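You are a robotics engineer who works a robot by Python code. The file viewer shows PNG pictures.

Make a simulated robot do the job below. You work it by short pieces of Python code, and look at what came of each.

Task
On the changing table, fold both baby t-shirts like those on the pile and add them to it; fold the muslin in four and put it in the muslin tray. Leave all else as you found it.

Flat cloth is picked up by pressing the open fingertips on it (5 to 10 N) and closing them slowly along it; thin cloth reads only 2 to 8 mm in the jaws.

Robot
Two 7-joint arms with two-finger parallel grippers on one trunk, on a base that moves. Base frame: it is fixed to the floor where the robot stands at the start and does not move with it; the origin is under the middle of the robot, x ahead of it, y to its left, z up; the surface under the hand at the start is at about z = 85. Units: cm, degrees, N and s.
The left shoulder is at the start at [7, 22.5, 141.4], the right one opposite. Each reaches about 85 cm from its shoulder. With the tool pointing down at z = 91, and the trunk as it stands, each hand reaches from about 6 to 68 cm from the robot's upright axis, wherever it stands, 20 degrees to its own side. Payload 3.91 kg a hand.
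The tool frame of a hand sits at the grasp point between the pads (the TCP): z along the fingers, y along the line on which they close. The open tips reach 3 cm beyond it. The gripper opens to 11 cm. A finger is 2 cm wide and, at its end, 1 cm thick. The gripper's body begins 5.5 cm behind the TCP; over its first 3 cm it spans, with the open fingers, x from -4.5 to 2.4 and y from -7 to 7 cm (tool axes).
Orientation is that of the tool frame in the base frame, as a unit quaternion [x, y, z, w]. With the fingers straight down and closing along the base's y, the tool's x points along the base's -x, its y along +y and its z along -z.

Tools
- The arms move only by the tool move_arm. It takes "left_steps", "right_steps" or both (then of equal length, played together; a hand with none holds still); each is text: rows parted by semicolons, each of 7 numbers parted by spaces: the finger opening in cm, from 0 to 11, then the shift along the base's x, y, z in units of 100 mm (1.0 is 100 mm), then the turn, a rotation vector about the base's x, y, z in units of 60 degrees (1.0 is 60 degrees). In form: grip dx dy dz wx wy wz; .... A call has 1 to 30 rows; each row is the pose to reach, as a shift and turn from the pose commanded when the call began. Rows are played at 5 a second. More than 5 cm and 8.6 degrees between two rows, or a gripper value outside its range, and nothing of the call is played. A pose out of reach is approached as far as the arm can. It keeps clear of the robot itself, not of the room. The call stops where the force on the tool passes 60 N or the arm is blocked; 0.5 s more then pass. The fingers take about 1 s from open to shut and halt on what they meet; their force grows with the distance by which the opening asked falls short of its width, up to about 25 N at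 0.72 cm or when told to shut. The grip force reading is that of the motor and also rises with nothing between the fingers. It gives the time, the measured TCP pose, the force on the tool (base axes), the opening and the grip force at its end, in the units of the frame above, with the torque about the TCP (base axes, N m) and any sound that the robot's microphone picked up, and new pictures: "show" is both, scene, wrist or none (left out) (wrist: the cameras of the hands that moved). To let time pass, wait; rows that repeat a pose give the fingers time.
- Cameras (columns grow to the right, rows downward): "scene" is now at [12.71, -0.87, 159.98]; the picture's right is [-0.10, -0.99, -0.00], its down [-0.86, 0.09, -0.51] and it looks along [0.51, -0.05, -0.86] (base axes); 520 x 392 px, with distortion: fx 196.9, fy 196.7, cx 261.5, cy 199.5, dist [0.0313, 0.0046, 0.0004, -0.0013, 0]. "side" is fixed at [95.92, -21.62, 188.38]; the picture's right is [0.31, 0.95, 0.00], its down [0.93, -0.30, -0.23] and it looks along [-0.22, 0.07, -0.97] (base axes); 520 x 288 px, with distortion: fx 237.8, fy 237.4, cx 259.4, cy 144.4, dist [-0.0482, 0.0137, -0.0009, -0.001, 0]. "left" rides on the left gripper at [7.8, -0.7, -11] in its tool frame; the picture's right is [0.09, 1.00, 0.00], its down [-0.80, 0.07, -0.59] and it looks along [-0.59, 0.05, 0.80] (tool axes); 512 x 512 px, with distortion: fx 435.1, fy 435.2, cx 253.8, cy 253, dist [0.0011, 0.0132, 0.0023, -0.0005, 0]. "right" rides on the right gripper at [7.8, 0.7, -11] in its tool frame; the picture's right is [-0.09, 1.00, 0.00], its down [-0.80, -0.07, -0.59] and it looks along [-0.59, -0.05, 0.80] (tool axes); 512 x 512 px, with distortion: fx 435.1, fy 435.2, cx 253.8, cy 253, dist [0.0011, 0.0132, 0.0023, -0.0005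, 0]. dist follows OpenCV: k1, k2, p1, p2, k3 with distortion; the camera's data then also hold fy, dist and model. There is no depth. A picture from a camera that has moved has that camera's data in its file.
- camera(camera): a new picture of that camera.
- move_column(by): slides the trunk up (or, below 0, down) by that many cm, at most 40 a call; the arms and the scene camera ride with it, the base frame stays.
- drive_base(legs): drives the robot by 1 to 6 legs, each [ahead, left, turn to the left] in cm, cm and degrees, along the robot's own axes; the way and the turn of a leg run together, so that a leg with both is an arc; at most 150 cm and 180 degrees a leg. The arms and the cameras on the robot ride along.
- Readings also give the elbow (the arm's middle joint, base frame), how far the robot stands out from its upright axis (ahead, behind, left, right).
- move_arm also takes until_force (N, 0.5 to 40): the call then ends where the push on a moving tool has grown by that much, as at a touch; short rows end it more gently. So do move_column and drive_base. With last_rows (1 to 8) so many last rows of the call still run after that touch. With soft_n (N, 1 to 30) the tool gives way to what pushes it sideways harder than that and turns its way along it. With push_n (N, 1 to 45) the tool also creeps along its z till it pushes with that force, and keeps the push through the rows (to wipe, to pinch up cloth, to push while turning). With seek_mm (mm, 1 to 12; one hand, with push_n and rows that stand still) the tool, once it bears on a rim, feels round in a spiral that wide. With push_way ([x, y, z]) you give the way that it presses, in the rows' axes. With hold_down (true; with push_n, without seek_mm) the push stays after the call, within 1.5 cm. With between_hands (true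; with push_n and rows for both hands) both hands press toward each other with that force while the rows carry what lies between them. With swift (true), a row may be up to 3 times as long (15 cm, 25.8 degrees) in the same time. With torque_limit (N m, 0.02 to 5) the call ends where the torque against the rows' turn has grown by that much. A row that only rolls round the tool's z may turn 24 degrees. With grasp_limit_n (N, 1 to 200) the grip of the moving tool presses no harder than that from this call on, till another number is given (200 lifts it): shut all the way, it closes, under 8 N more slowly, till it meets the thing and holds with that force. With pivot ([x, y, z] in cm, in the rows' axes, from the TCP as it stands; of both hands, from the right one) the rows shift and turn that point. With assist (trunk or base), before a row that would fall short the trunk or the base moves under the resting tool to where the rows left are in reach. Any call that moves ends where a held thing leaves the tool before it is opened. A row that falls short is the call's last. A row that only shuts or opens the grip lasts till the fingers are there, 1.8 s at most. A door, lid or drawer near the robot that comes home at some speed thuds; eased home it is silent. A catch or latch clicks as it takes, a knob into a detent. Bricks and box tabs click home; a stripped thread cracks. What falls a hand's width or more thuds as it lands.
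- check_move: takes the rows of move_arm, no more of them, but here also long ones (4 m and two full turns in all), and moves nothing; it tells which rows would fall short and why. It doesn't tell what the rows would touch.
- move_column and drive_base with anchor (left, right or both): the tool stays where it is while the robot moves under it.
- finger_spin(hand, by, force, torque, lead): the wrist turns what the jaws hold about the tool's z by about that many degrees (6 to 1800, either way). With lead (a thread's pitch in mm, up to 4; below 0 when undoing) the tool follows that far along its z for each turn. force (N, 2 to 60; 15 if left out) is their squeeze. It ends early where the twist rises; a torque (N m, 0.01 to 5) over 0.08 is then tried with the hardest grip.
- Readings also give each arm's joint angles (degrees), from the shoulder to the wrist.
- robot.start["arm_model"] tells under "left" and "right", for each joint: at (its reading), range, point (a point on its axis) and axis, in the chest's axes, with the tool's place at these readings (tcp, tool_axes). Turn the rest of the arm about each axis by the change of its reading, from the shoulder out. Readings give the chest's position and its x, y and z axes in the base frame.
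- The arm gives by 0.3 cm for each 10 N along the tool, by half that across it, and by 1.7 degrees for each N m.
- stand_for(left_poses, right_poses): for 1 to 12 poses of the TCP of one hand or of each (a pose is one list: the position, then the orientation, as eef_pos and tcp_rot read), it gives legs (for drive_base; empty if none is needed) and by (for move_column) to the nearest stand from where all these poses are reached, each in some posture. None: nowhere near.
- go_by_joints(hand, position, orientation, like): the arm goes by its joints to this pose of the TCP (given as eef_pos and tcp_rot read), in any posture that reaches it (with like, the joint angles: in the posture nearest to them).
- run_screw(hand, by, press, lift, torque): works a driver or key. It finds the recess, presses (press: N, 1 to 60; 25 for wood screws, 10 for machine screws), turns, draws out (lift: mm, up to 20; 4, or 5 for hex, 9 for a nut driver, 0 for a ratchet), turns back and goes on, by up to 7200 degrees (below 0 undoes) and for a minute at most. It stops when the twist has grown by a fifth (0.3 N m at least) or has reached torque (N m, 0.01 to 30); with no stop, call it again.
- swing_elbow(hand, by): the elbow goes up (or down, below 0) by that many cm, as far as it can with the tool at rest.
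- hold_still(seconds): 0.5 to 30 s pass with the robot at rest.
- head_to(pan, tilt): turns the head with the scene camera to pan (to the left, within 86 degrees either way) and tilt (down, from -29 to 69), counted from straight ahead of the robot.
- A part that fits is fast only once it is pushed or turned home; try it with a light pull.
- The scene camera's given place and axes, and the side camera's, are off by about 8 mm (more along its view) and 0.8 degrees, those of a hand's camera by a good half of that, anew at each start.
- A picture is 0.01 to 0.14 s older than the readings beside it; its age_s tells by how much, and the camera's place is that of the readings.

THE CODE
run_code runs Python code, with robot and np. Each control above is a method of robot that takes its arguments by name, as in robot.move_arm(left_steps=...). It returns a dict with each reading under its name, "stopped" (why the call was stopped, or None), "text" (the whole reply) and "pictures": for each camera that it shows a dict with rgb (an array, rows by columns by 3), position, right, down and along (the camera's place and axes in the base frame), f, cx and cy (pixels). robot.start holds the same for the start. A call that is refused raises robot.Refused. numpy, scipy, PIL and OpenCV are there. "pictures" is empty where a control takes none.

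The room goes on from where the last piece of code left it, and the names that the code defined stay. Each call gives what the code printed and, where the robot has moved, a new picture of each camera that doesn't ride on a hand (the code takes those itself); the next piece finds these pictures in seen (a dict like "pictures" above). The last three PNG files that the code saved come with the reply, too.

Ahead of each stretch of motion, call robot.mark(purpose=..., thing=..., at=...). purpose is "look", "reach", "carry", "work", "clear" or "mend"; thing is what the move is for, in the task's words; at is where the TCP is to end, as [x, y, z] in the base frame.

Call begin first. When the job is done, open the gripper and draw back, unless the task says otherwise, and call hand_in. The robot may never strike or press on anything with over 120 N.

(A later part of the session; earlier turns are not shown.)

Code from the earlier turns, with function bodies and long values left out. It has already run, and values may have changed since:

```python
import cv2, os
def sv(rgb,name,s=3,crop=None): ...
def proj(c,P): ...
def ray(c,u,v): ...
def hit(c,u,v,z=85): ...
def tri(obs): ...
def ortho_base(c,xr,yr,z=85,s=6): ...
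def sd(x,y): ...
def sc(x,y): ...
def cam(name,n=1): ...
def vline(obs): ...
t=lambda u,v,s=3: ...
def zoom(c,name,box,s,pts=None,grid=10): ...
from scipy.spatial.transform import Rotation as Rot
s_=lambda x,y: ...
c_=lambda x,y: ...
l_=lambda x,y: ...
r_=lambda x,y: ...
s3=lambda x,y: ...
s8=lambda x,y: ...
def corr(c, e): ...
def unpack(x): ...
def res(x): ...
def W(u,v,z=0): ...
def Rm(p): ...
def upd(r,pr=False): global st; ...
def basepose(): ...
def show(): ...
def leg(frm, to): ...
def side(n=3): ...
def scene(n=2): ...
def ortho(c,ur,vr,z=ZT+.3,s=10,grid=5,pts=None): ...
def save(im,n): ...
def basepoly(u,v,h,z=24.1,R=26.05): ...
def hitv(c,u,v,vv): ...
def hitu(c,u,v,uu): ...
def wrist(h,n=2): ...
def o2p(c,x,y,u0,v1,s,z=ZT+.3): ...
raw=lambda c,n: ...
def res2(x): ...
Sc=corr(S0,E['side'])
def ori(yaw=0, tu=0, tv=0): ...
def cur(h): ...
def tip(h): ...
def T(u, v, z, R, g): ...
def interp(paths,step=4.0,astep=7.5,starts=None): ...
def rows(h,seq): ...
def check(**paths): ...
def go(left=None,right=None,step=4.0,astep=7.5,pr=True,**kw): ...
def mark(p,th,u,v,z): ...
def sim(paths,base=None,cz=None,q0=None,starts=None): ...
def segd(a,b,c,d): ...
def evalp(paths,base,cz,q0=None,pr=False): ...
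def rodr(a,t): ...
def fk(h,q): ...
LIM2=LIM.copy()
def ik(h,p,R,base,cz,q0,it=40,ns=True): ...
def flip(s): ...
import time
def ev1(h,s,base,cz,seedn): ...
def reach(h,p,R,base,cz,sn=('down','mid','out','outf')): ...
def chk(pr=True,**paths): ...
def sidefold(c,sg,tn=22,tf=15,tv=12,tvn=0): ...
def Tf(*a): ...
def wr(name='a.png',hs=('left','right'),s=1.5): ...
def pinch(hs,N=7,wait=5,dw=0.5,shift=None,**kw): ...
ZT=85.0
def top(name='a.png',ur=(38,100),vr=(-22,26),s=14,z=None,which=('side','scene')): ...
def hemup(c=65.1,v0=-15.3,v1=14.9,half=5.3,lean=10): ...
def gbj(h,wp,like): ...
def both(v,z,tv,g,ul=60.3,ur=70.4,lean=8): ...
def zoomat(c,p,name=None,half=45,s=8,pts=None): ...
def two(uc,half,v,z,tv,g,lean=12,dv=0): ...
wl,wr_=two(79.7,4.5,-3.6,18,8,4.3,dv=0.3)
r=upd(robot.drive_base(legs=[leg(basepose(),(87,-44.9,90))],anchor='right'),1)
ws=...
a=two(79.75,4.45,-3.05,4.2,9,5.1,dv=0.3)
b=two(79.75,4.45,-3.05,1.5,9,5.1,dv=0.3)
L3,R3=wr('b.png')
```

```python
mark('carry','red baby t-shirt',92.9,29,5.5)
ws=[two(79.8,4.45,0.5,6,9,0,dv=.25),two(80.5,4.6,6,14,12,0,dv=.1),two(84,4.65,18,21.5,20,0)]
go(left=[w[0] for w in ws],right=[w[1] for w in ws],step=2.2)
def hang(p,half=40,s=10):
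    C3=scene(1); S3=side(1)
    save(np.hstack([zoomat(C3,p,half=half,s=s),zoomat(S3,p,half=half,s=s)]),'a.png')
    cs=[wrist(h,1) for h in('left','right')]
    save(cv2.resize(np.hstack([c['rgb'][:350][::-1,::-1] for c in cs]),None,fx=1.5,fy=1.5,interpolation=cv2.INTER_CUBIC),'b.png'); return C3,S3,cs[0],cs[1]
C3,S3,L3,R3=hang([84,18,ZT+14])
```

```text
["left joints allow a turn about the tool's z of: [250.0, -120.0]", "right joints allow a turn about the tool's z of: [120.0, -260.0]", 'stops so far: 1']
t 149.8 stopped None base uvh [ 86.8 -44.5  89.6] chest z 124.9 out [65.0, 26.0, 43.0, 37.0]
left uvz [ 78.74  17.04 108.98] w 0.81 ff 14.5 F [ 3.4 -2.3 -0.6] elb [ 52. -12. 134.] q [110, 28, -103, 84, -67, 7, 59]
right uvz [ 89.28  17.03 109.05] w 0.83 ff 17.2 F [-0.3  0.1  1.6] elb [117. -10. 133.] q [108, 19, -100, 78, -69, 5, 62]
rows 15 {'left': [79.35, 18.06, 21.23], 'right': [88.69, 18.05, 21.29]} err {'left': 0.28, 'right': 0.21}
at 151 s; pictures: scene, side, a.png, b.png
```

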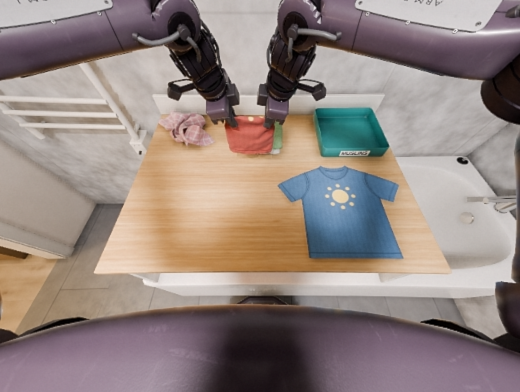

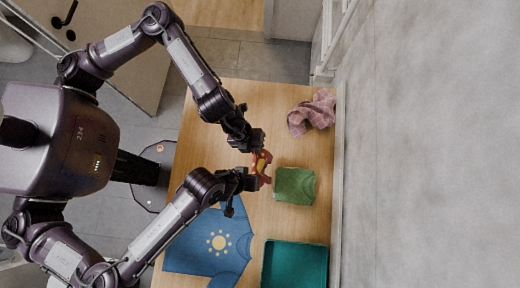

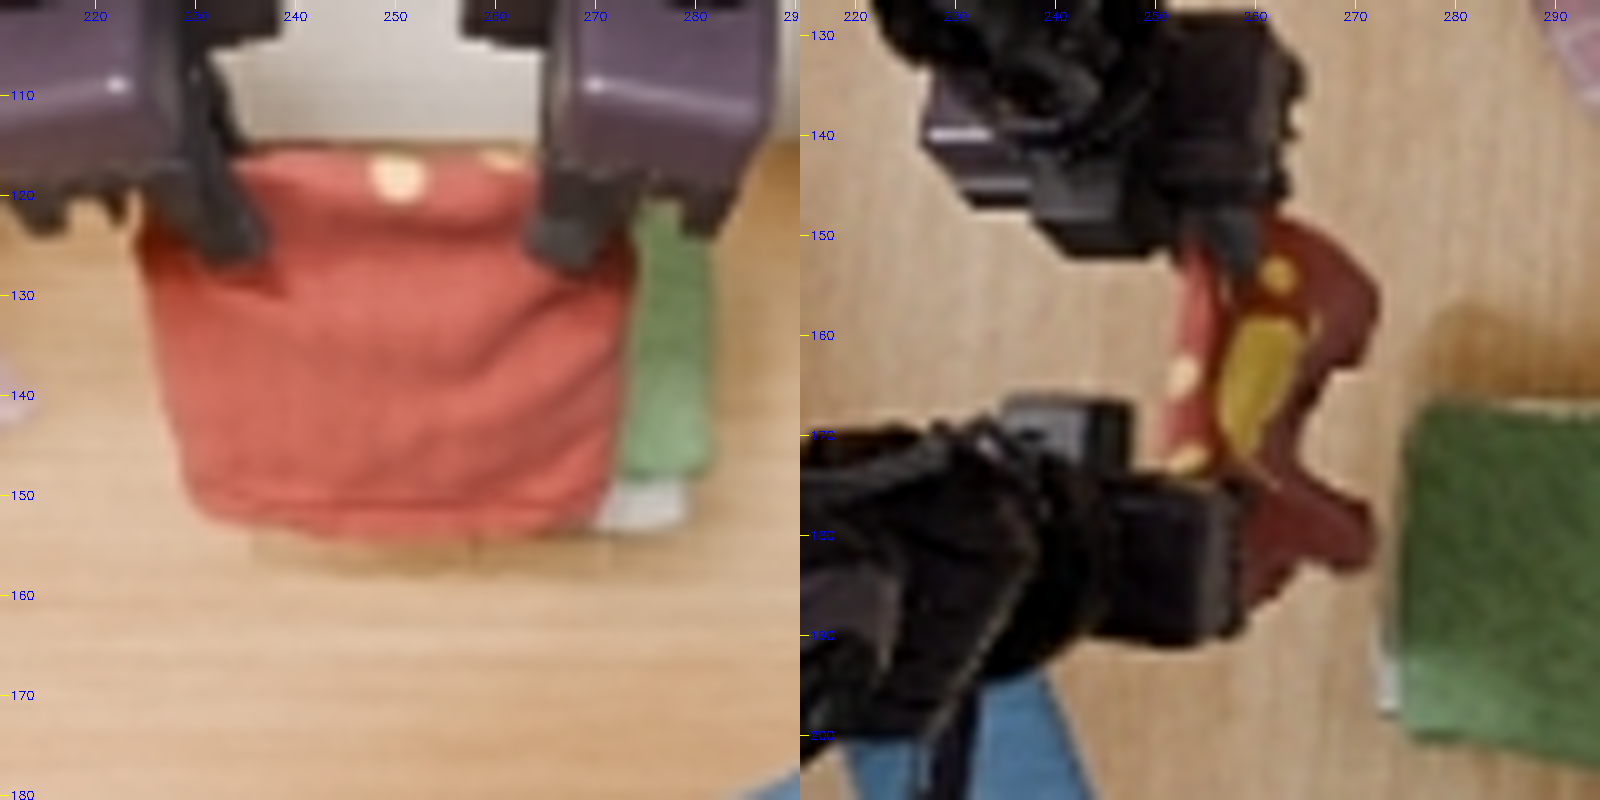

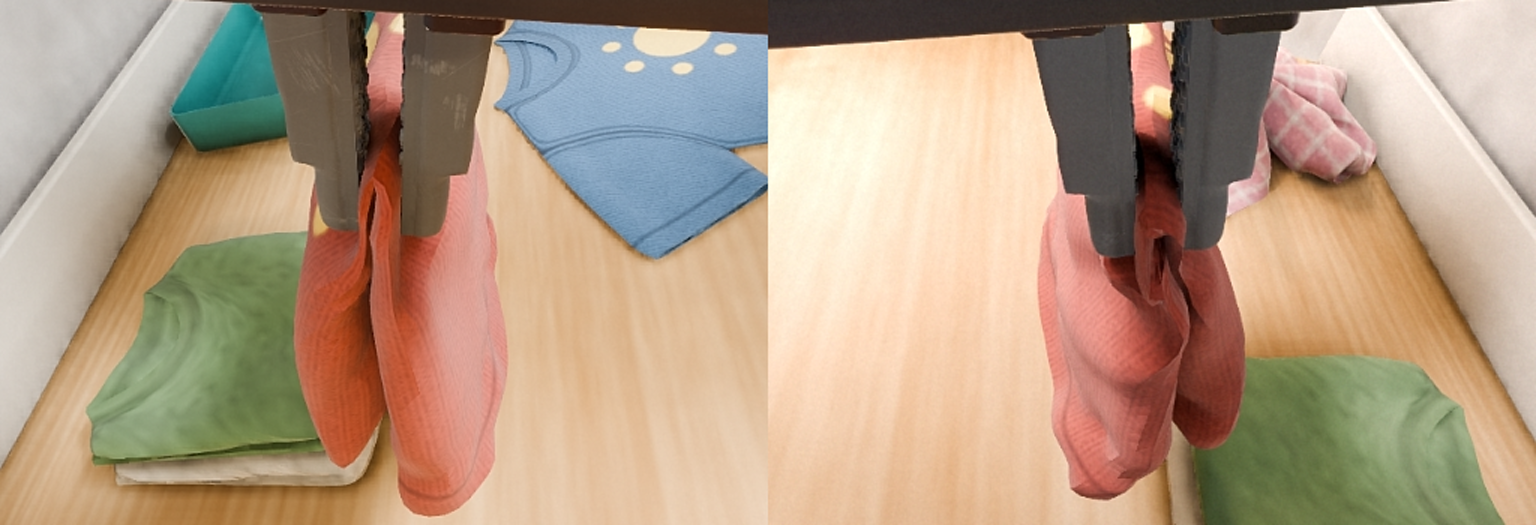

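```python
print(hitv(C3,248,154,18.5).round(1),hitv(C3,229,151,18.5).round(1),hitv(C3,270,151,18.5).round(1))
ws=[two(87,4.65,31,22,33,0),two(88.2,4.65,40.7,20,44,0)]
t_=chk(left=[w[0] for w in ws],right=[w[1] for w in ws])
if t_.startswith('every'):
    go(left=[w[0] for w in ws],right=[w[1] for w in ws],step=2)
    C3,S3,L3,R3=hang([88,41,ZT+10])
```

```text
[82.3 18.5 93.1] [75.9 18.5 94.5] [90.  18.5 94.5]
every row is in reach
["left joints allow a turn about the tool's z of: [240.0, -120.0]", "right joints allow a turn about the tool's z of: [130.0, -240.0]", 'stops so far: 1']
t 156.1 stopped None base uvh [ 86.8 -44.6  89.6] chest z 125.01 out [87.0, 26.0, 29.0, 29.0]
left uvz [ 83.21  39.17 107.07] w 0.78 ff 14.0 F [2.5 0.4 0.4] elb [ 72.  -9. 125.] q [93, -12, -132, 11, -34, 23, 52]
right uvz [ 93.27  39.11 107.13] w 0.83 ff 17.3 F [ 1.1 -1.8  0.2] elb [105.  -8. 126.] q [94, -6, -118, 16, -38, 15, 40]
rows 12 {'left': [83.76, 41.23, 19.97], 'right': [92.71, 41.18, 20.03]} err {'left': 0.58, 'right': 0.5}
at 157 s; pictures: scene, side, a.png, b.png
```

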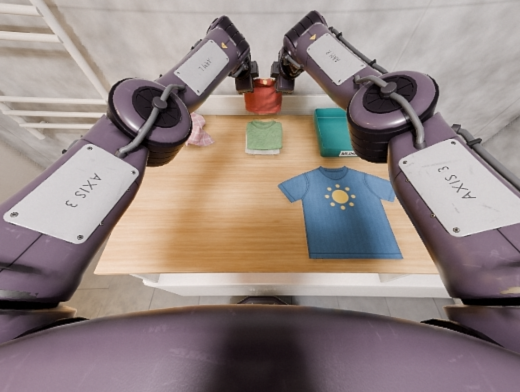

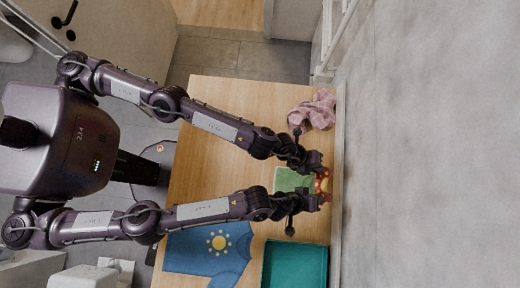

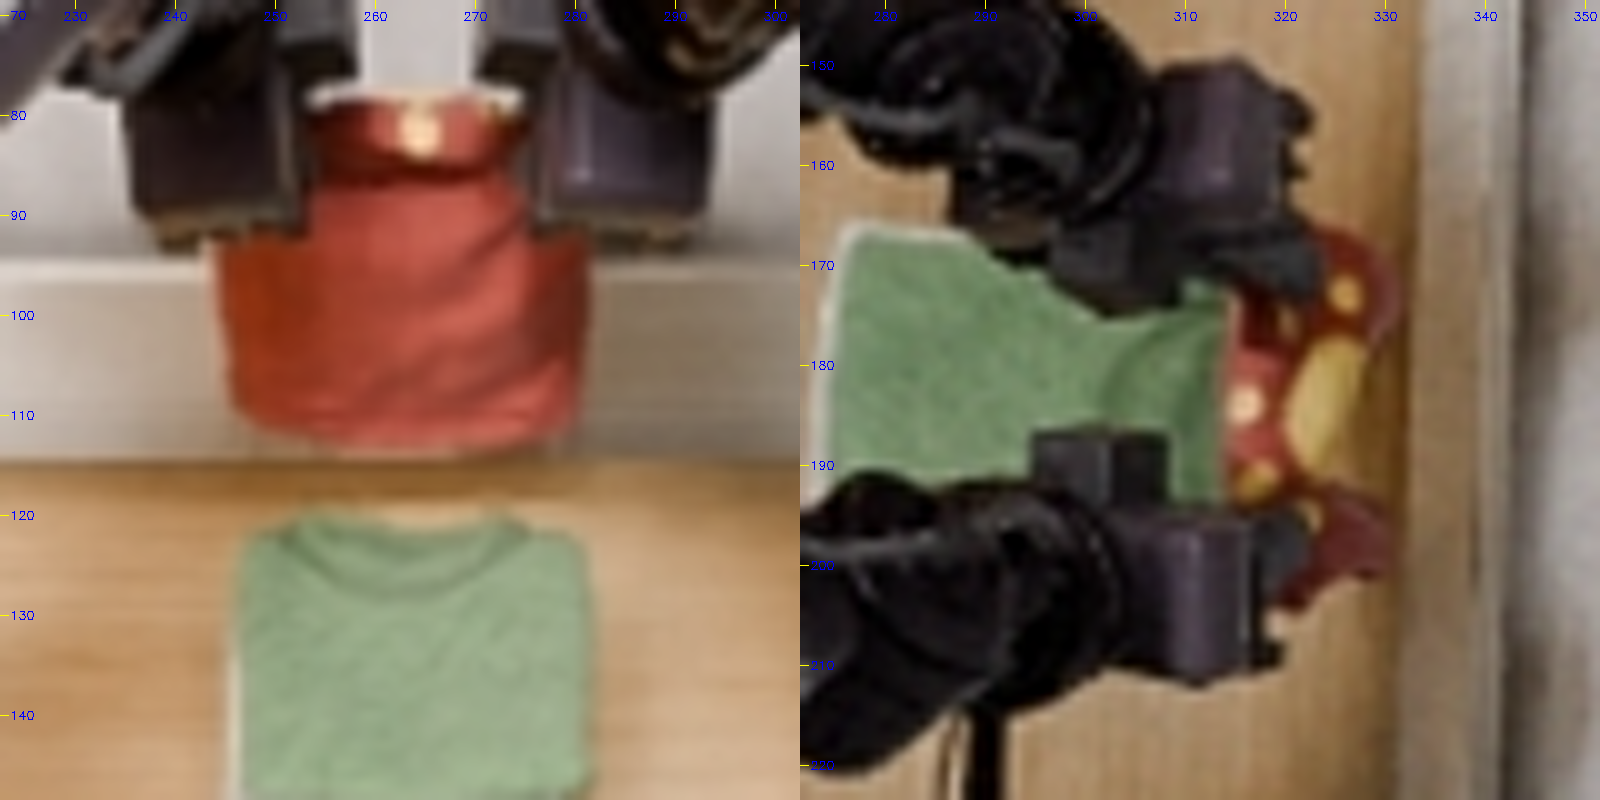

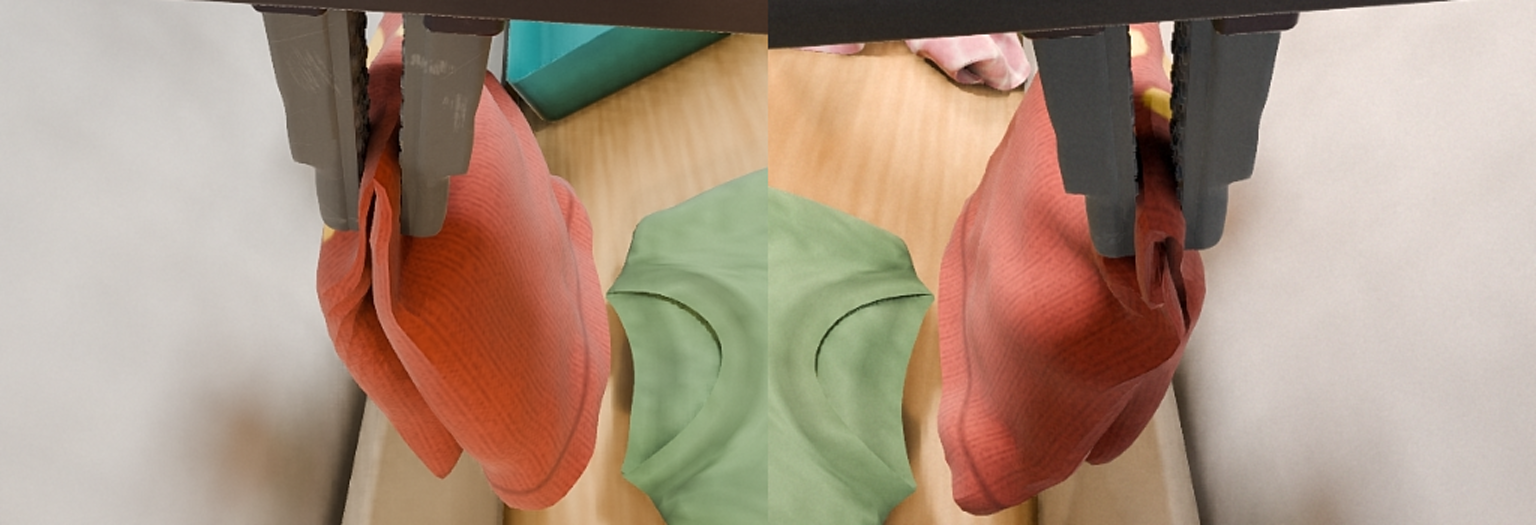

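```python
wp_=lambda x,y,s=1.5:(511-(x%(512*s))/s,349-y/s)
for o in ([(L3,*wp_(525,510)),(C3,246,109.5)],[(R3,*wp_(985,515)),(C3,280,110)],[(L3,*wp_(610,360)),(R3,*wp_(938,370)),(C3,264,113.5)]):
    p,e=tri(o); print(Rm(p).round(1),np.round(e,2))
print(hitu(L3,*wp_(443,477),82),hitu(R3,*wp_(1097,463),94))
for o in ([(L3,*wp_(622,474)),(R3,*wp_(934,295)),(C3,253.5,119.3)],[(L3,*wp_(607,294)),(R3,*wp_(918,488)),(C3,272.5,119.5)]):
    p,e=tri(o); print('green neck',Rm(p).round(1),np.round(e,2))
```

```text
[80.9 45.4 92.4] [0.37 0.37]
[94.9 44.3 92.6] [0.11 0.11]
[88.2 43.8 90.2] [0.75 0.39 0.88]
[82.         48.07865936 94.02947924] [94.         46.81072189 95.58008551]
green neck [83.7 44.  88.4] [0.05 0.02 0.06]
green neck [92.2 44.2 88.1] [0.12 0.13 0.16]
at 157 s; pictures: none, as the robot has not moved
```

```python
ws=[two(88.2,4.65,39.4,18,43,0),two(88.2,4.65,38.2,15.8,42,0),two(88.2,4.65,34,10.8,38,0),two(88.2,4.65,29.3,5.3,35,0)]
t_=chk(left=[w[0] for w in ws],right=[w[1] for w in ws])
if t_.startswith('every'):
    go(left=[w[0] for w in ws],right=[w[1] for w in ws],step=1.3)
    C3,S3,L3,R3=hang([88,36,ZT+5],half=32,s=12)
```

```text
every row is in reach
["left joints allow a turn about the tool's z of: [250.0, -250.0]", "right joints allow a turn about the tool's z of: [250.0, -240.0]", 'stops so far: 1']
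t 160.9 stopped None base uvh [ 86.8 -44.5  89.6] chest z 124.95 out [75.0, 26.0, 36.0, 38.0]
left uvz [82.79 27.12 92.75] w 0.78 ff 14.4 F [ 0.8  0.8 -1.1] elb [ 58.  -9. 120.] q [82, 17, -97, 60, -42, -17, 38]
right uvz [93.59 27.11 92.72] w 0.83 ff 16.8 F [-2.1  0.9  3.7] elb [118.  -9. 121.] q [83, 20, -100, 62, -41, -14, 38]
rows 16 {'left': [83.37, 28.85, 5.37], 'right': [92.99, 28.84, 5.34]} err {'left': 0.5, 'right': 0.5}
at 161 s; pictures: scene, side, a.png, b.png
```

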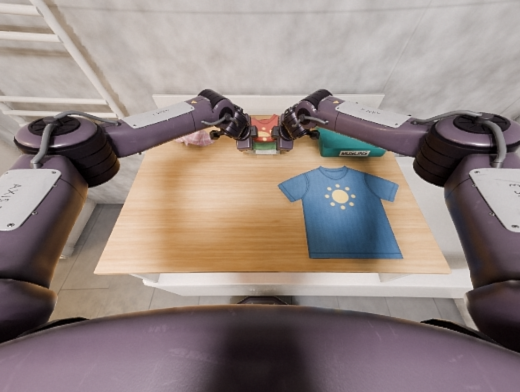

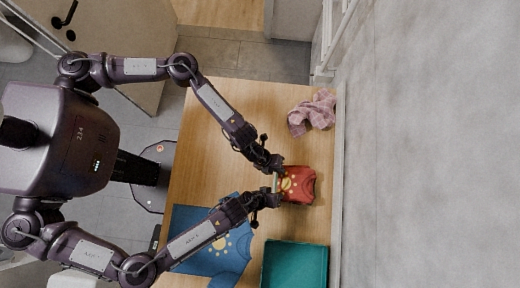

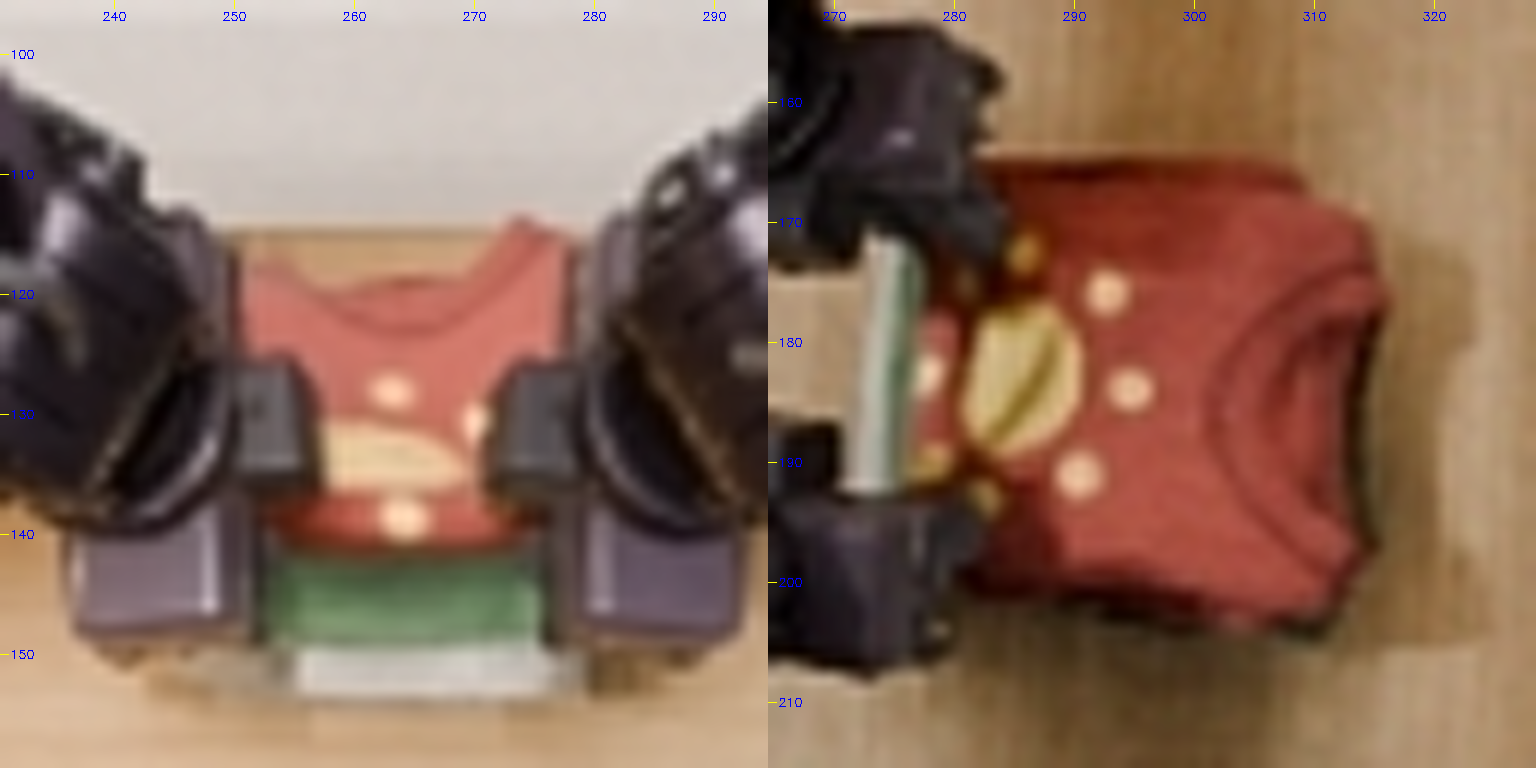

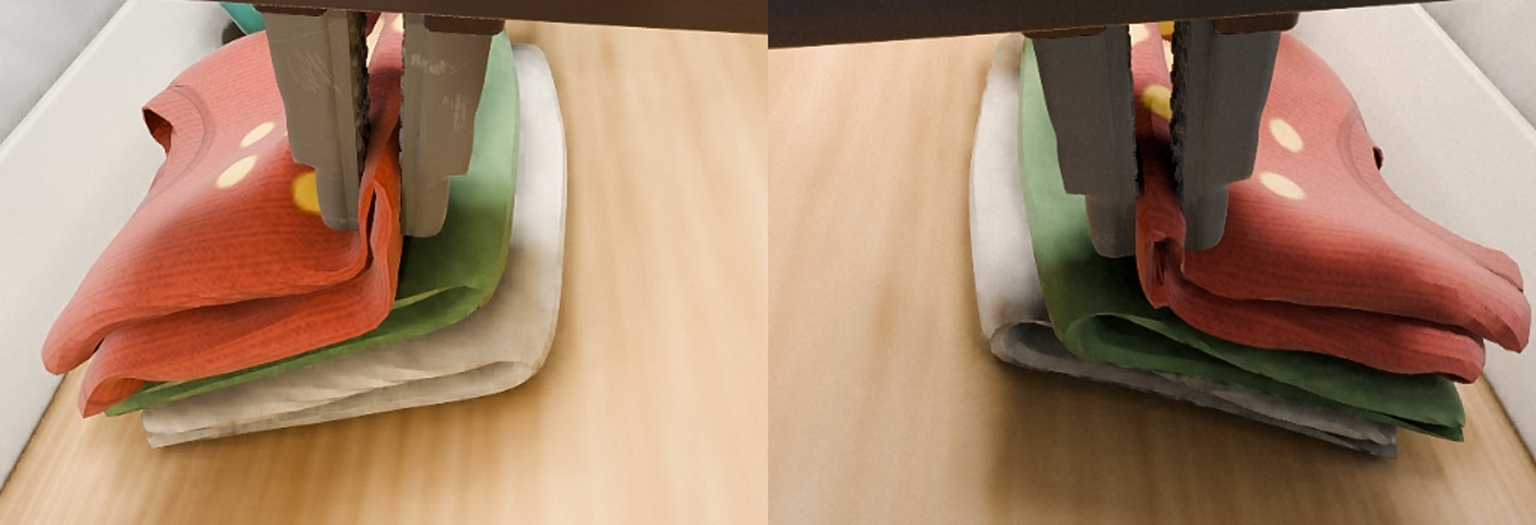

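```python
ws=[two(88.2,4.8,28.7,5.6,34,1.8),two(88.2,4.8,27.8,5.7,28,3.8),two(88.2,4.8,26.4,5.2,22,3.8),two(88.2,4.8,23.2,5.0,20,3.8),two(88.2,6,21,9,20,3.8)]
t_=chk(left=[w[0] for w in ws],right=[w[1] for w in ws])
if t_.startswith('every'):
    mark('clear','red baby t-shirt',94,21,9)
    go(left=[w[0] for w in ws],right=[w[1] for w in ws],step=1.2)
    C3,S3,L3,R3=hang([88,36,ZT+5],half=32,s=12)
```

```text
every row is in reach
["left joints allow a turn about the tool's z of: [250.0, -150.0]", "right joints allow a turn about the tool's z of: [140.0, -250.0]", 'stops so far: 1']
t 164.3 stopped None base uvh [ 86.8 -44.5  89.6] chest z 124.93 out [68.0, 26.0, 39.0, 40.0]
left uvz [81.51 19.89 96.74] w 3.8 ff 0.2 F [ 0.3 -0.7  2.1] elb [ 55.  -9. 123.] q [86, 22, -91, 70, -64, -9, 46]
right uvz [94.74 19.98 96.72] w 3.84 ff 0.0 F [ 1.3 -1.3  1.2] elb [120. -10. 124.] q [89, 24, -96, 72, -62, -6, 47]
rows 10 {'left': [82.12, 20.89, 8.98], 'right': [94.13, 20.99, 8.96]} err {'left': 0.12, 'right': 0.08}
at 164 s; pictures: scene, side, a.png, b.png
```

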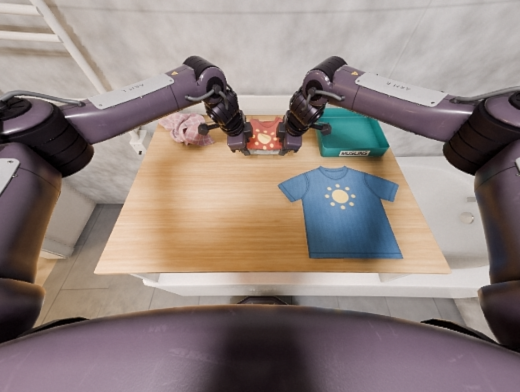

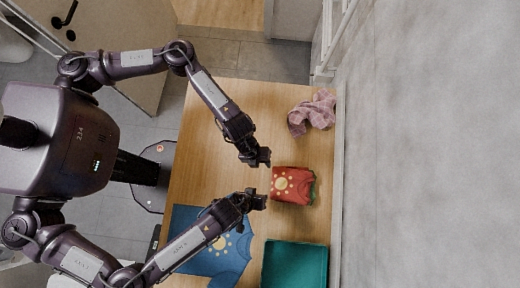

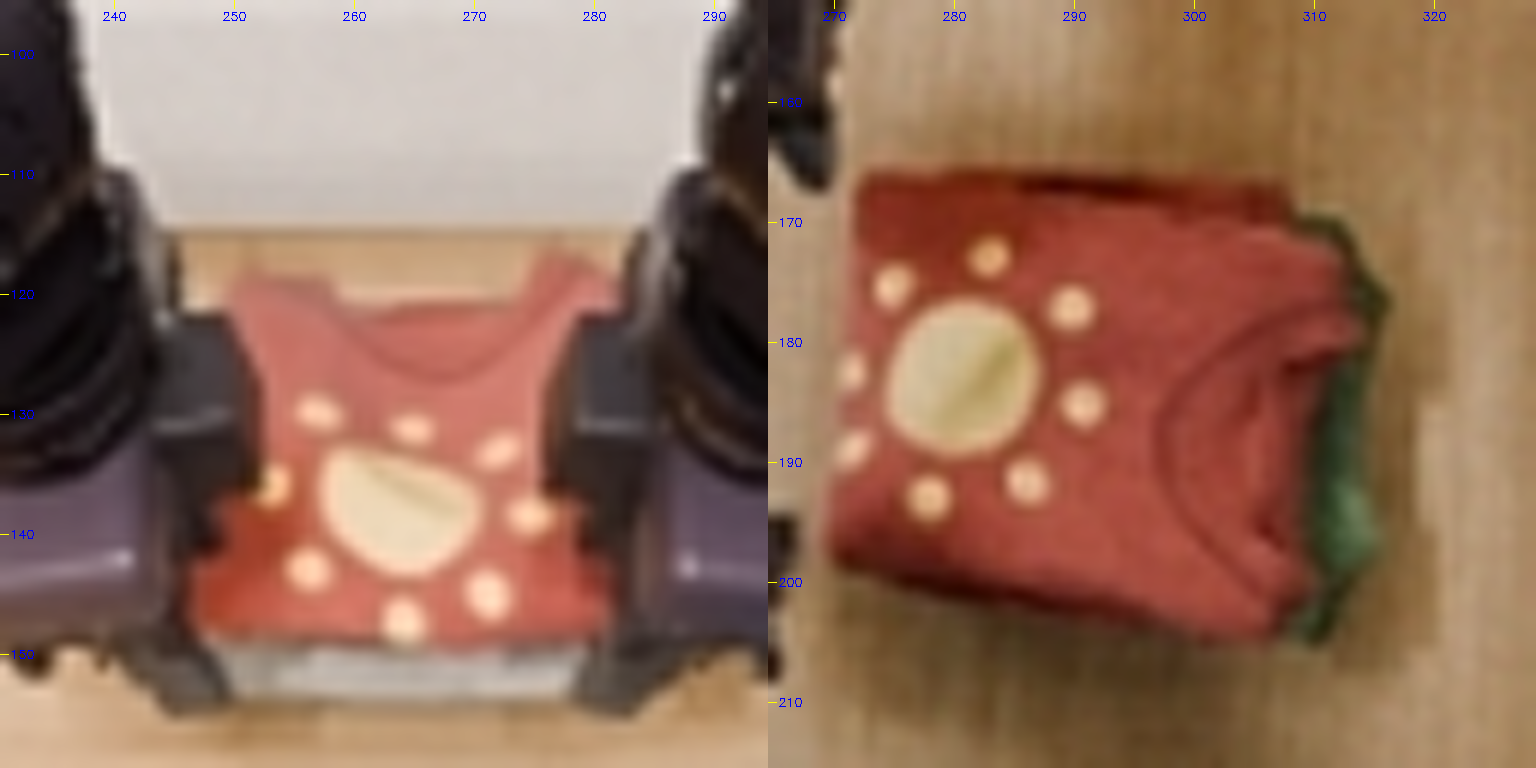

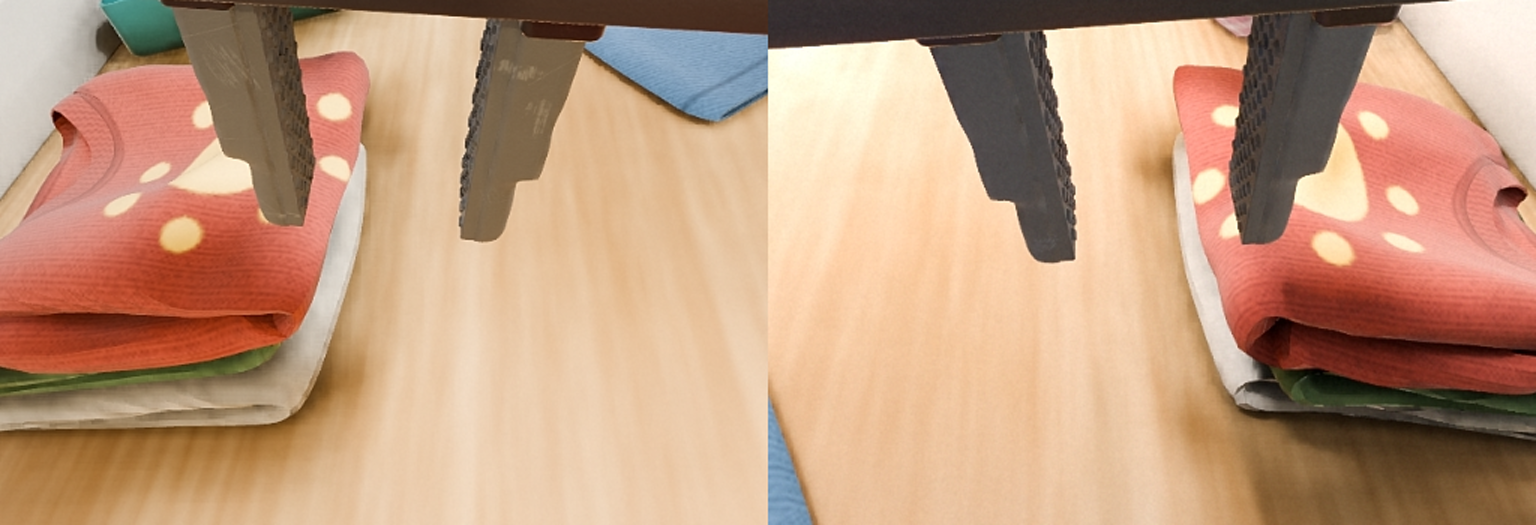

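```python
def blobs(c,p,rad=60):
    im=c['rgb'].astype(int); m=((im[...,0]>170)&(im[...,1]>140)&(im[...,0]-im[...,2]>35)&(im[...,0]-im[...,1]<60)).astype(np.uint8)
    return m
sz=lambda x,y:(265+(x-768+.5)/12-.5-0,152+(y+.5)/12-.5)
def zo(c,p,half):
    uv=proj(c,W(*p)); H,Wd=c['rgb'].shape[:2]
    return int(np.clip(uv[0]-half,0,Wd-2*half)),int(np.clip(uv[1]-half,0,H-2*half))
ox,oy=zo(S3,[88,36,ZT+5],32); cx_,cy_=zo(C3,[88,36,ZT+5],32)
sz=lambda x,y:(ox+(x-768+.5)/12-.5,oy+(y+.5)/12-.5); cz_=lambda x,y:(cx_+(x+.5)/12-.5,cy_+(y+.5)/12-.5)
D={'left dot':[(S3,*sz(989,257)),(L3,*wp_(181,234))],'far-left':[(S3,*sz(1072,308)),(L3,*wp_(120,204)),(R3,*wp_(1373,125)),(C3,*cz_(319,413))],
'far':[(S3,*sz(1083,405)),(L3,*wp_(155,172)),(R3,*wp_(1402,200)),(C3,*cz_(413,430))],'far-right':[(S3,*sz(1028,482)),(R3,*wp_(1404,241)),(C3,*cz_(500,451))],
'right':[(S3,*sz(929,498)),(R3,*wp_(1333,248)),(C3,*cz_(531,516))],'near':[(S3,*sz(853,372)),(R3,*wp_(1208,186)),(C3,*cz_(403,620))],
'neckR':[(S3,*sz(1312,590)),(L3,*wp_(52,110)),(C3,*cz_(553,250))],'foldL':[(S3,*sz(857,182)),(R3,*wp_(1176,68))],'foldR':[(S3,*sz(830,560)),(L3,*wp_(364,58))]}
for k,o in D.items():
    p,e=tri(o); print(k,(Rm(p)-[0,0,ZT]).round(1),np.round(e,2))
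save(np.hstack([ortho(S3,(76,100),(22,48),z=ZT+5.5,s=25),ortho(Sc,(76,100),(22,48),z=ZT+3.3,s=25)]),'a.png')
```

```text
left dot [84.1 29.3  6.7] [0.01 0.01]
far-left [85.6 32.2  7.2] [0.06 0.03 0.06 0.11]
far [88.6 32.9  5.9] [0.1  0.07 0.08 0.11]
far-right [91.4 31.2  6.5] [0.09 0.07 0.1 ]
right [92.3 28.   6.7] [0.09 0.06 0.09]
near [88.2 25.2  4.9] [0.11 0.04 0.11]
neckR [93.8 40.9  6.8] [0.29 0.11 0.36]
foldL [81.9 24.7  5.7] [0.05 0.05]
foldR [94.8 24.9  5.5] [0.08 0.08]
at 164 s; pictures: a.png
```

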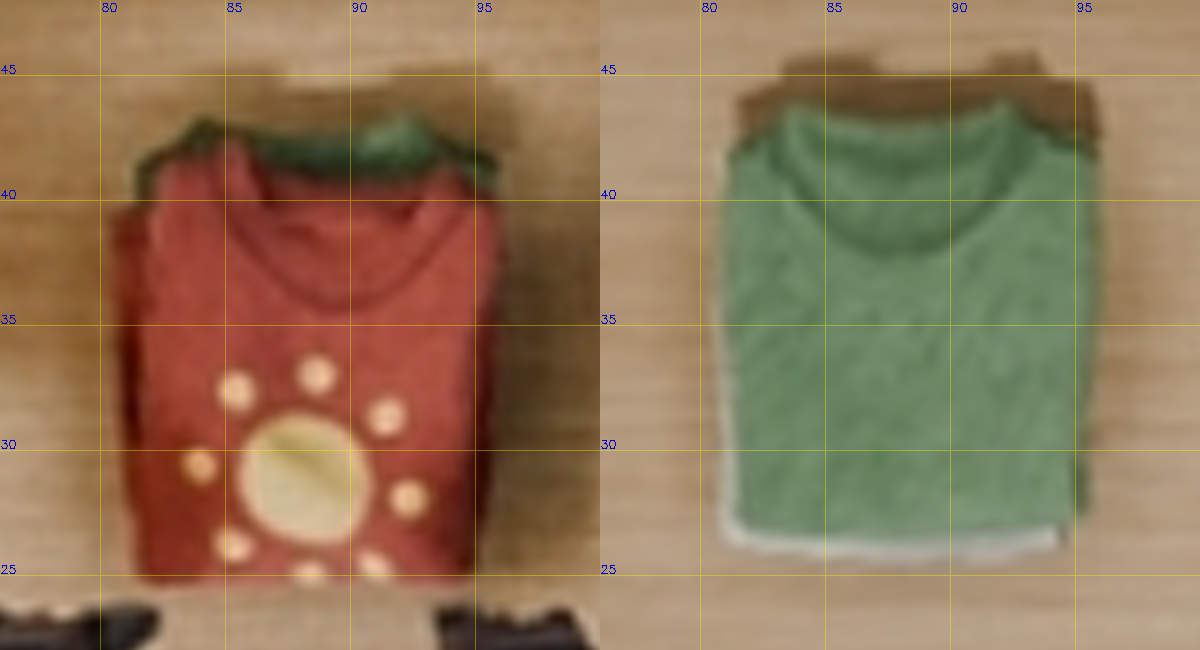

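```python
def sidefold2(c,sg,tn=12,tf=12,tvn=12,tvf=10,vn=-6,vf=16.8):
    near=[T(c+sg*18.2,vn,0,ori(0,0,tvn),3),T(c+sg*8,vn,8,ori(0,sg*tn/2,tvn),3),T(c-sg*0.5,vn,2,ori(0,sg*tn,tvn),3),T(c-sg*7,vn,2,ori(0,-sg*5,tvn),3)]
    far=[T(c+sg*11.6,vf,0,ori(0,0,tvf),3),T(c+sg*8.5,vf,3,ori(0,sg*tf/2,tvf),3),T(c+sg*5.5,vf,1.5,ori(0,sg*tf,tvf),3),T(c+sg*0,vf,1.5,ori(0,-sg*5,tvf),3)]
    return near,far
LIM2[1,0]=-16
def evb(h,s,b,cz):
    return max(ev1(h,s,b,cz,['out'])[0],ev1(h,flip(s),b,cz,['outf'])[0],ev1(h,s,b,cz,['down'])[0]-6)
c=80
n1,f1=sidefold2(c,1); n2,f2=sidefold2(c,-1)
t0=time.time()
for du in (0,6,12,18):
    o=[]
    for hd in (95,105,112,120,128):
        b=(c+du,-45,hd); o.append([evb('left',n1,b,132),evb('right',f1,b,132),evb('left',n2,b,132),evb('right',f2,b,132)])
    print(du,o)
print(time.time()-t0)
```

```text
0 [[-1, 15, 3, -1], [-1, 20, 1, 12], [-1, 20, -1, 23], [-1, 20, -1, 23], [-1, 19, -1, 23]]
6 [[2, 2, 13, -1], [-1, 18, 4, 3], [-1, 19, 3, 10], [-1, 19, -1, 23], [-1, 19, -1, 22]]
12 [[9, 2, 18, -1], [4, 9, 14, -1], [3, 17, 8, 2], [-1, 18, 4, 9], [-1, 18, -1, 22]]
18 [[19, -1, 18, -1], [10, 4, 20, -1], [6, 7, 18, -1], [-1, 16, 12, -1], [-1, 17, 4, 7]]
2.7671985626220703
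at 164 s; pictures: none, as the robot has not moved
```

```python
mark('reach','blue baby t-shirt',129.2,13.5,4)
r=upd(robot.drive_base(legs=[leg(basepose(),(88,-45,70))]),1); print(r['text'].splitlines()[-2:])
Lw=[T(100.2,13.6,3.5,ori(-90,0,-3),3.6)];Rw=[T(129.2,13.6,3.5,ori(90,0,-3),3.6)]
t_=chk(left=Lw+[T(100.2,13.6,.3,ori(-90,0,-3),3.6)],right=Rw+[T(129.2,13.6,.3,ori(90,0,-3),3.6)])
if t_.startswith('every'):
    go(left=Lw,right=Rw,step=3,astep=6)
    L3,R3=wr('b.png')
    save(np.hstack([ortho(L3,(92,112),(4,22),z=ZT+.3,s=35,grid=2),ortho(R3,(118,138),(4,22),z=ZT+.3,s=35,grid=2)]),'c.png')
```

```text
t 165.9 stopped None base uvh [ 87.9 -44.7  70.5] chest z 124.93 out [68.0, 26.0, 39.0, 40.0]
left uvz [104.27  17.6   96.72] w 3.8 ff 0.1 F [-0.7 -0.2  1.2] elb [ 70.  -1. 123.] q [86, 22, -91, 70, -64, -9, 46]
right uvz [116.77  13.29  96.69] w 3.84 ff 0.1 F [ 1.9 -1.7  2.2] elb [131. -23. 124.] q [89, 24, -96, 72, -62, -6, 47]
['head pan, tilt: [0.0, 58.0]', 'stops so far: 1']
every row is in reach
["left joints allow a turn about the tool's z of: [260.0, -110.0]", "right joints allow a turn about the tool's z of: [240.0, -90.0]", 'stops so far: 1']
t 169.8 stopped None base uvh [ 87.9 -44.7  70.5] chest z 124.95 out [76.0, 26.0, 32.0, 29.0]
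left uvz [100.27  13.83  91.47] w 3.5 ff 0.0 F [ 0.6 -0.6  0.4] elb [ 77.  -2. 124.] q [88, 8, -103, 49, -80, 9, 61]
right uvz [129.4   14.    91.44] w 3.52 ff 0.1 F [ 0.6 -1.1  0.8] elb [122. -18. 119.] q [76, 1, -7, 4, -38, -80, -71]
rows 6 {'left': [100.26, 13.68, 3.47], 'right': [129.38, 13.83, 3.44]} err {'left': 0.1, 'right': 0.32}
at 170 s; pictures: scene, side, b.png, c.png
```

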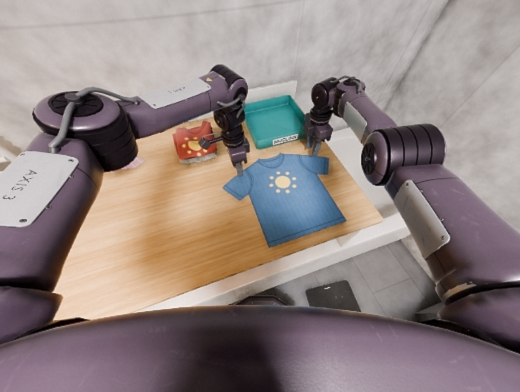

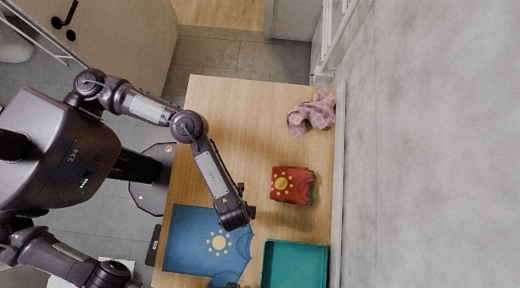

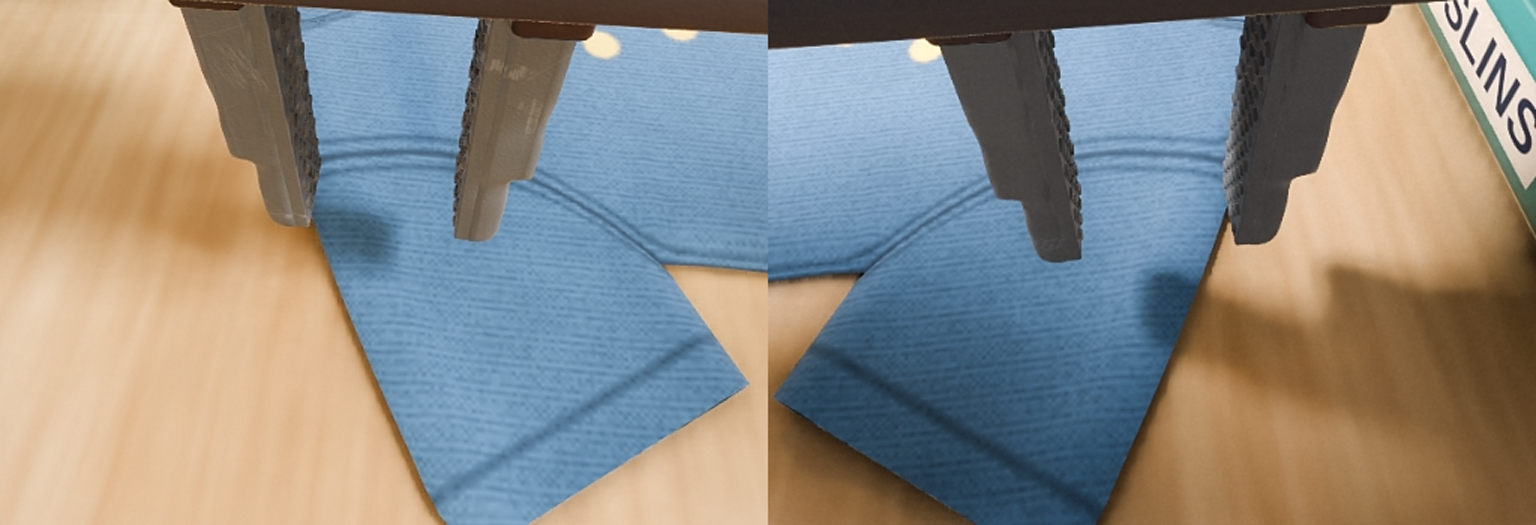

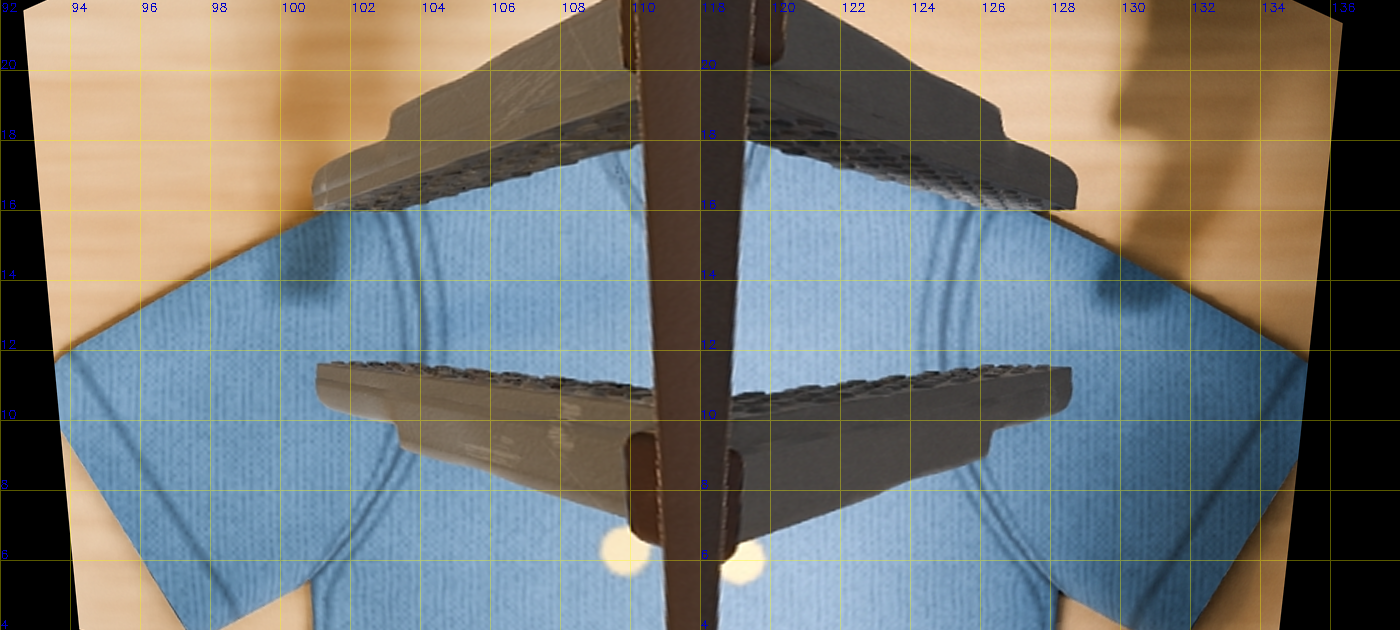

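```python
mark('reach','blue baby t-shirt',129.2,13.5,.3)
go(left=[T(99.9,13.6,.7,ori(-90,0,-1),3.6)],right=[T(129.2,13.4,.7,ori(90,0,0),3.6)],step=1.5,pr=False)
pinch(['left','right'],wait=4,dw=0.4,shift={'left':[0,-1.3,0],'right':[0,-1.3,0]})
L3,R3=wr('b.png')
```

```text
["left joints allow a turn about the tool's z of: [260.0, -110.0]", "right joints allow a turn about the tool's z of: [320.0, -110.0]", 'stops so far: 1']
["left joints allow a turn about the tool's z of: [260.0, -110.0]", "right joints allow a turn about the tool's z of: [330.0, -120.0]", 'stops so far: 1']
t 174.1 stopped None base uvh [ 87.9 -44.7  70.5] chest z 124.93 out [74.0, 26.0, 34.0, 31.0]
left uvz [99.85 12.35 88.17] w 0.37 ff 17.4 F [-1.5  0.3  7.6] elb [ 76.  -2. 123.] q [88, 10, -109, 57, -72, 10, 69]
right uvz [129.18  11.99  88.21] w 0.32 ff 25.2 F [0.5 0.9 6.6] elb [122. -21. 112.] q [61, 4, -4, 25, -53, -83, -58]
{'left': [99.86, 12.29, 0.17], 'right': [129.19, 12.0, 0.21]}
at 174 s; pictures: scene, side, b.png
```

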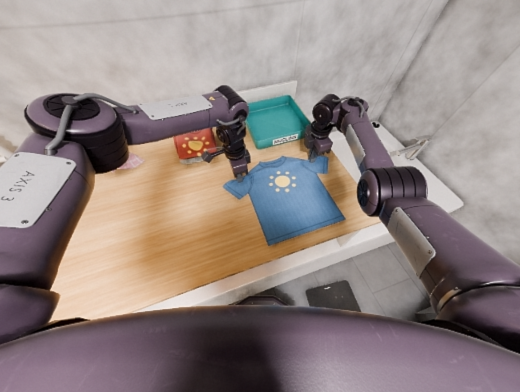

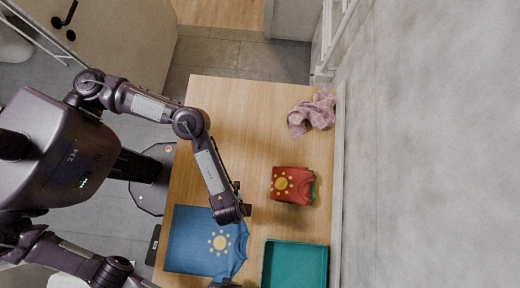

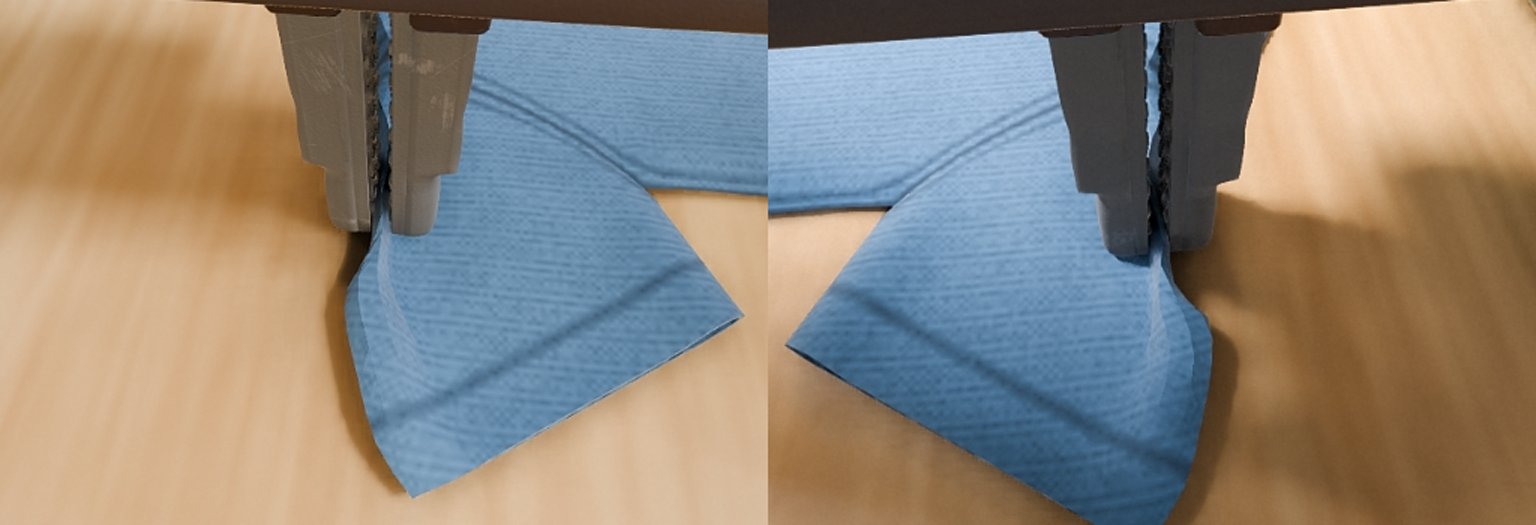

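```python
mark('carry','blue baby t-shirt',94.6,-10,1.5)
upd(robot.move_column(by=16.5),1)
def pair(uc,vc,z,ang,tv,g=0,half=14.6,lean=0):
    a=np.radians(ang); d=np.array([np.cos(a),np.sin(a)]); Rz=Rot.from_rotvec([0,0,a])
    return (T(uc-half*d[0],vc-half*d[1],z,Rz*ori(-90,lean,tv),g),T(uc+half*d[0],vc+half*d[1],z,Rz*ori(90,-lean,tv),g))
def LR(ws): return dict(left=[w[0] for w in ws],right=[w[1] for w in ws])
ws=[pair(112,10,26,-6,10),pair(106.5,7.5,33,-19,20)]
t_=chk(**LR(ws))
if t_.startswith('every'):
    go(**LR(ws),step=2.2,astep=5)
    C3,S3,L3,R3=hang([106,7,ZT+20],half=70,s=5)
```

```text
t 176.7 stopped None base uvh [ 87.9 -44.7  70.5] chest z 141.39 out [74.0, 26.0, 34.0, 31.0]
left uvz [ 99.84  12.31 104.34] w 0.37 ff 17.3 F [ 0.6 -4.1  1.3] elb [ 76.  -2. 140.] q [88, 10, -109, 58, -72, 9, 69]
right uvz [129.22  12.   104.33] w 0.32 ff 24.6 F [-0.4 -2.3  0.5] elb [122. -21. 129.] q [61, 4, -4, 25, -53, -83, -58]
every row is in reach
["left joints allow a turn about the tool's z of: [250.0, -110.0]", "right joints allow a turn about the tool's z of: [30.0, -100.0]", 'stops so far: 1']
t 181.3 stopped None base uvh [ 87.9 -44.7  70.5] chest z 141.49 out [58.0, 26.0, 46.0, 28.0]
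left uvz [ 92.4   11.14 120.99] w 0.35 ff 17.7 F [-0.1 -0.9 -0.6] elb [ 62.  -4. 151.] q [114, 36, -112, 104, -70, -2, 68]
right uvz [119.78   1.6  121.02] w 0.32 ff 24.9 F [-0.1 -1.5  1.6] elb [114. -32. 115.] q [24, -4, -9, 110, -9, -115, -74]
rows 11 {'left': [92.73, 12.11, 33.17], 'right': [120.13, 2.59, 33.21]} err {'left': 0.23, 'right': 0.33}
at 183 s; pictures: scene, side, a.png, b.png
```

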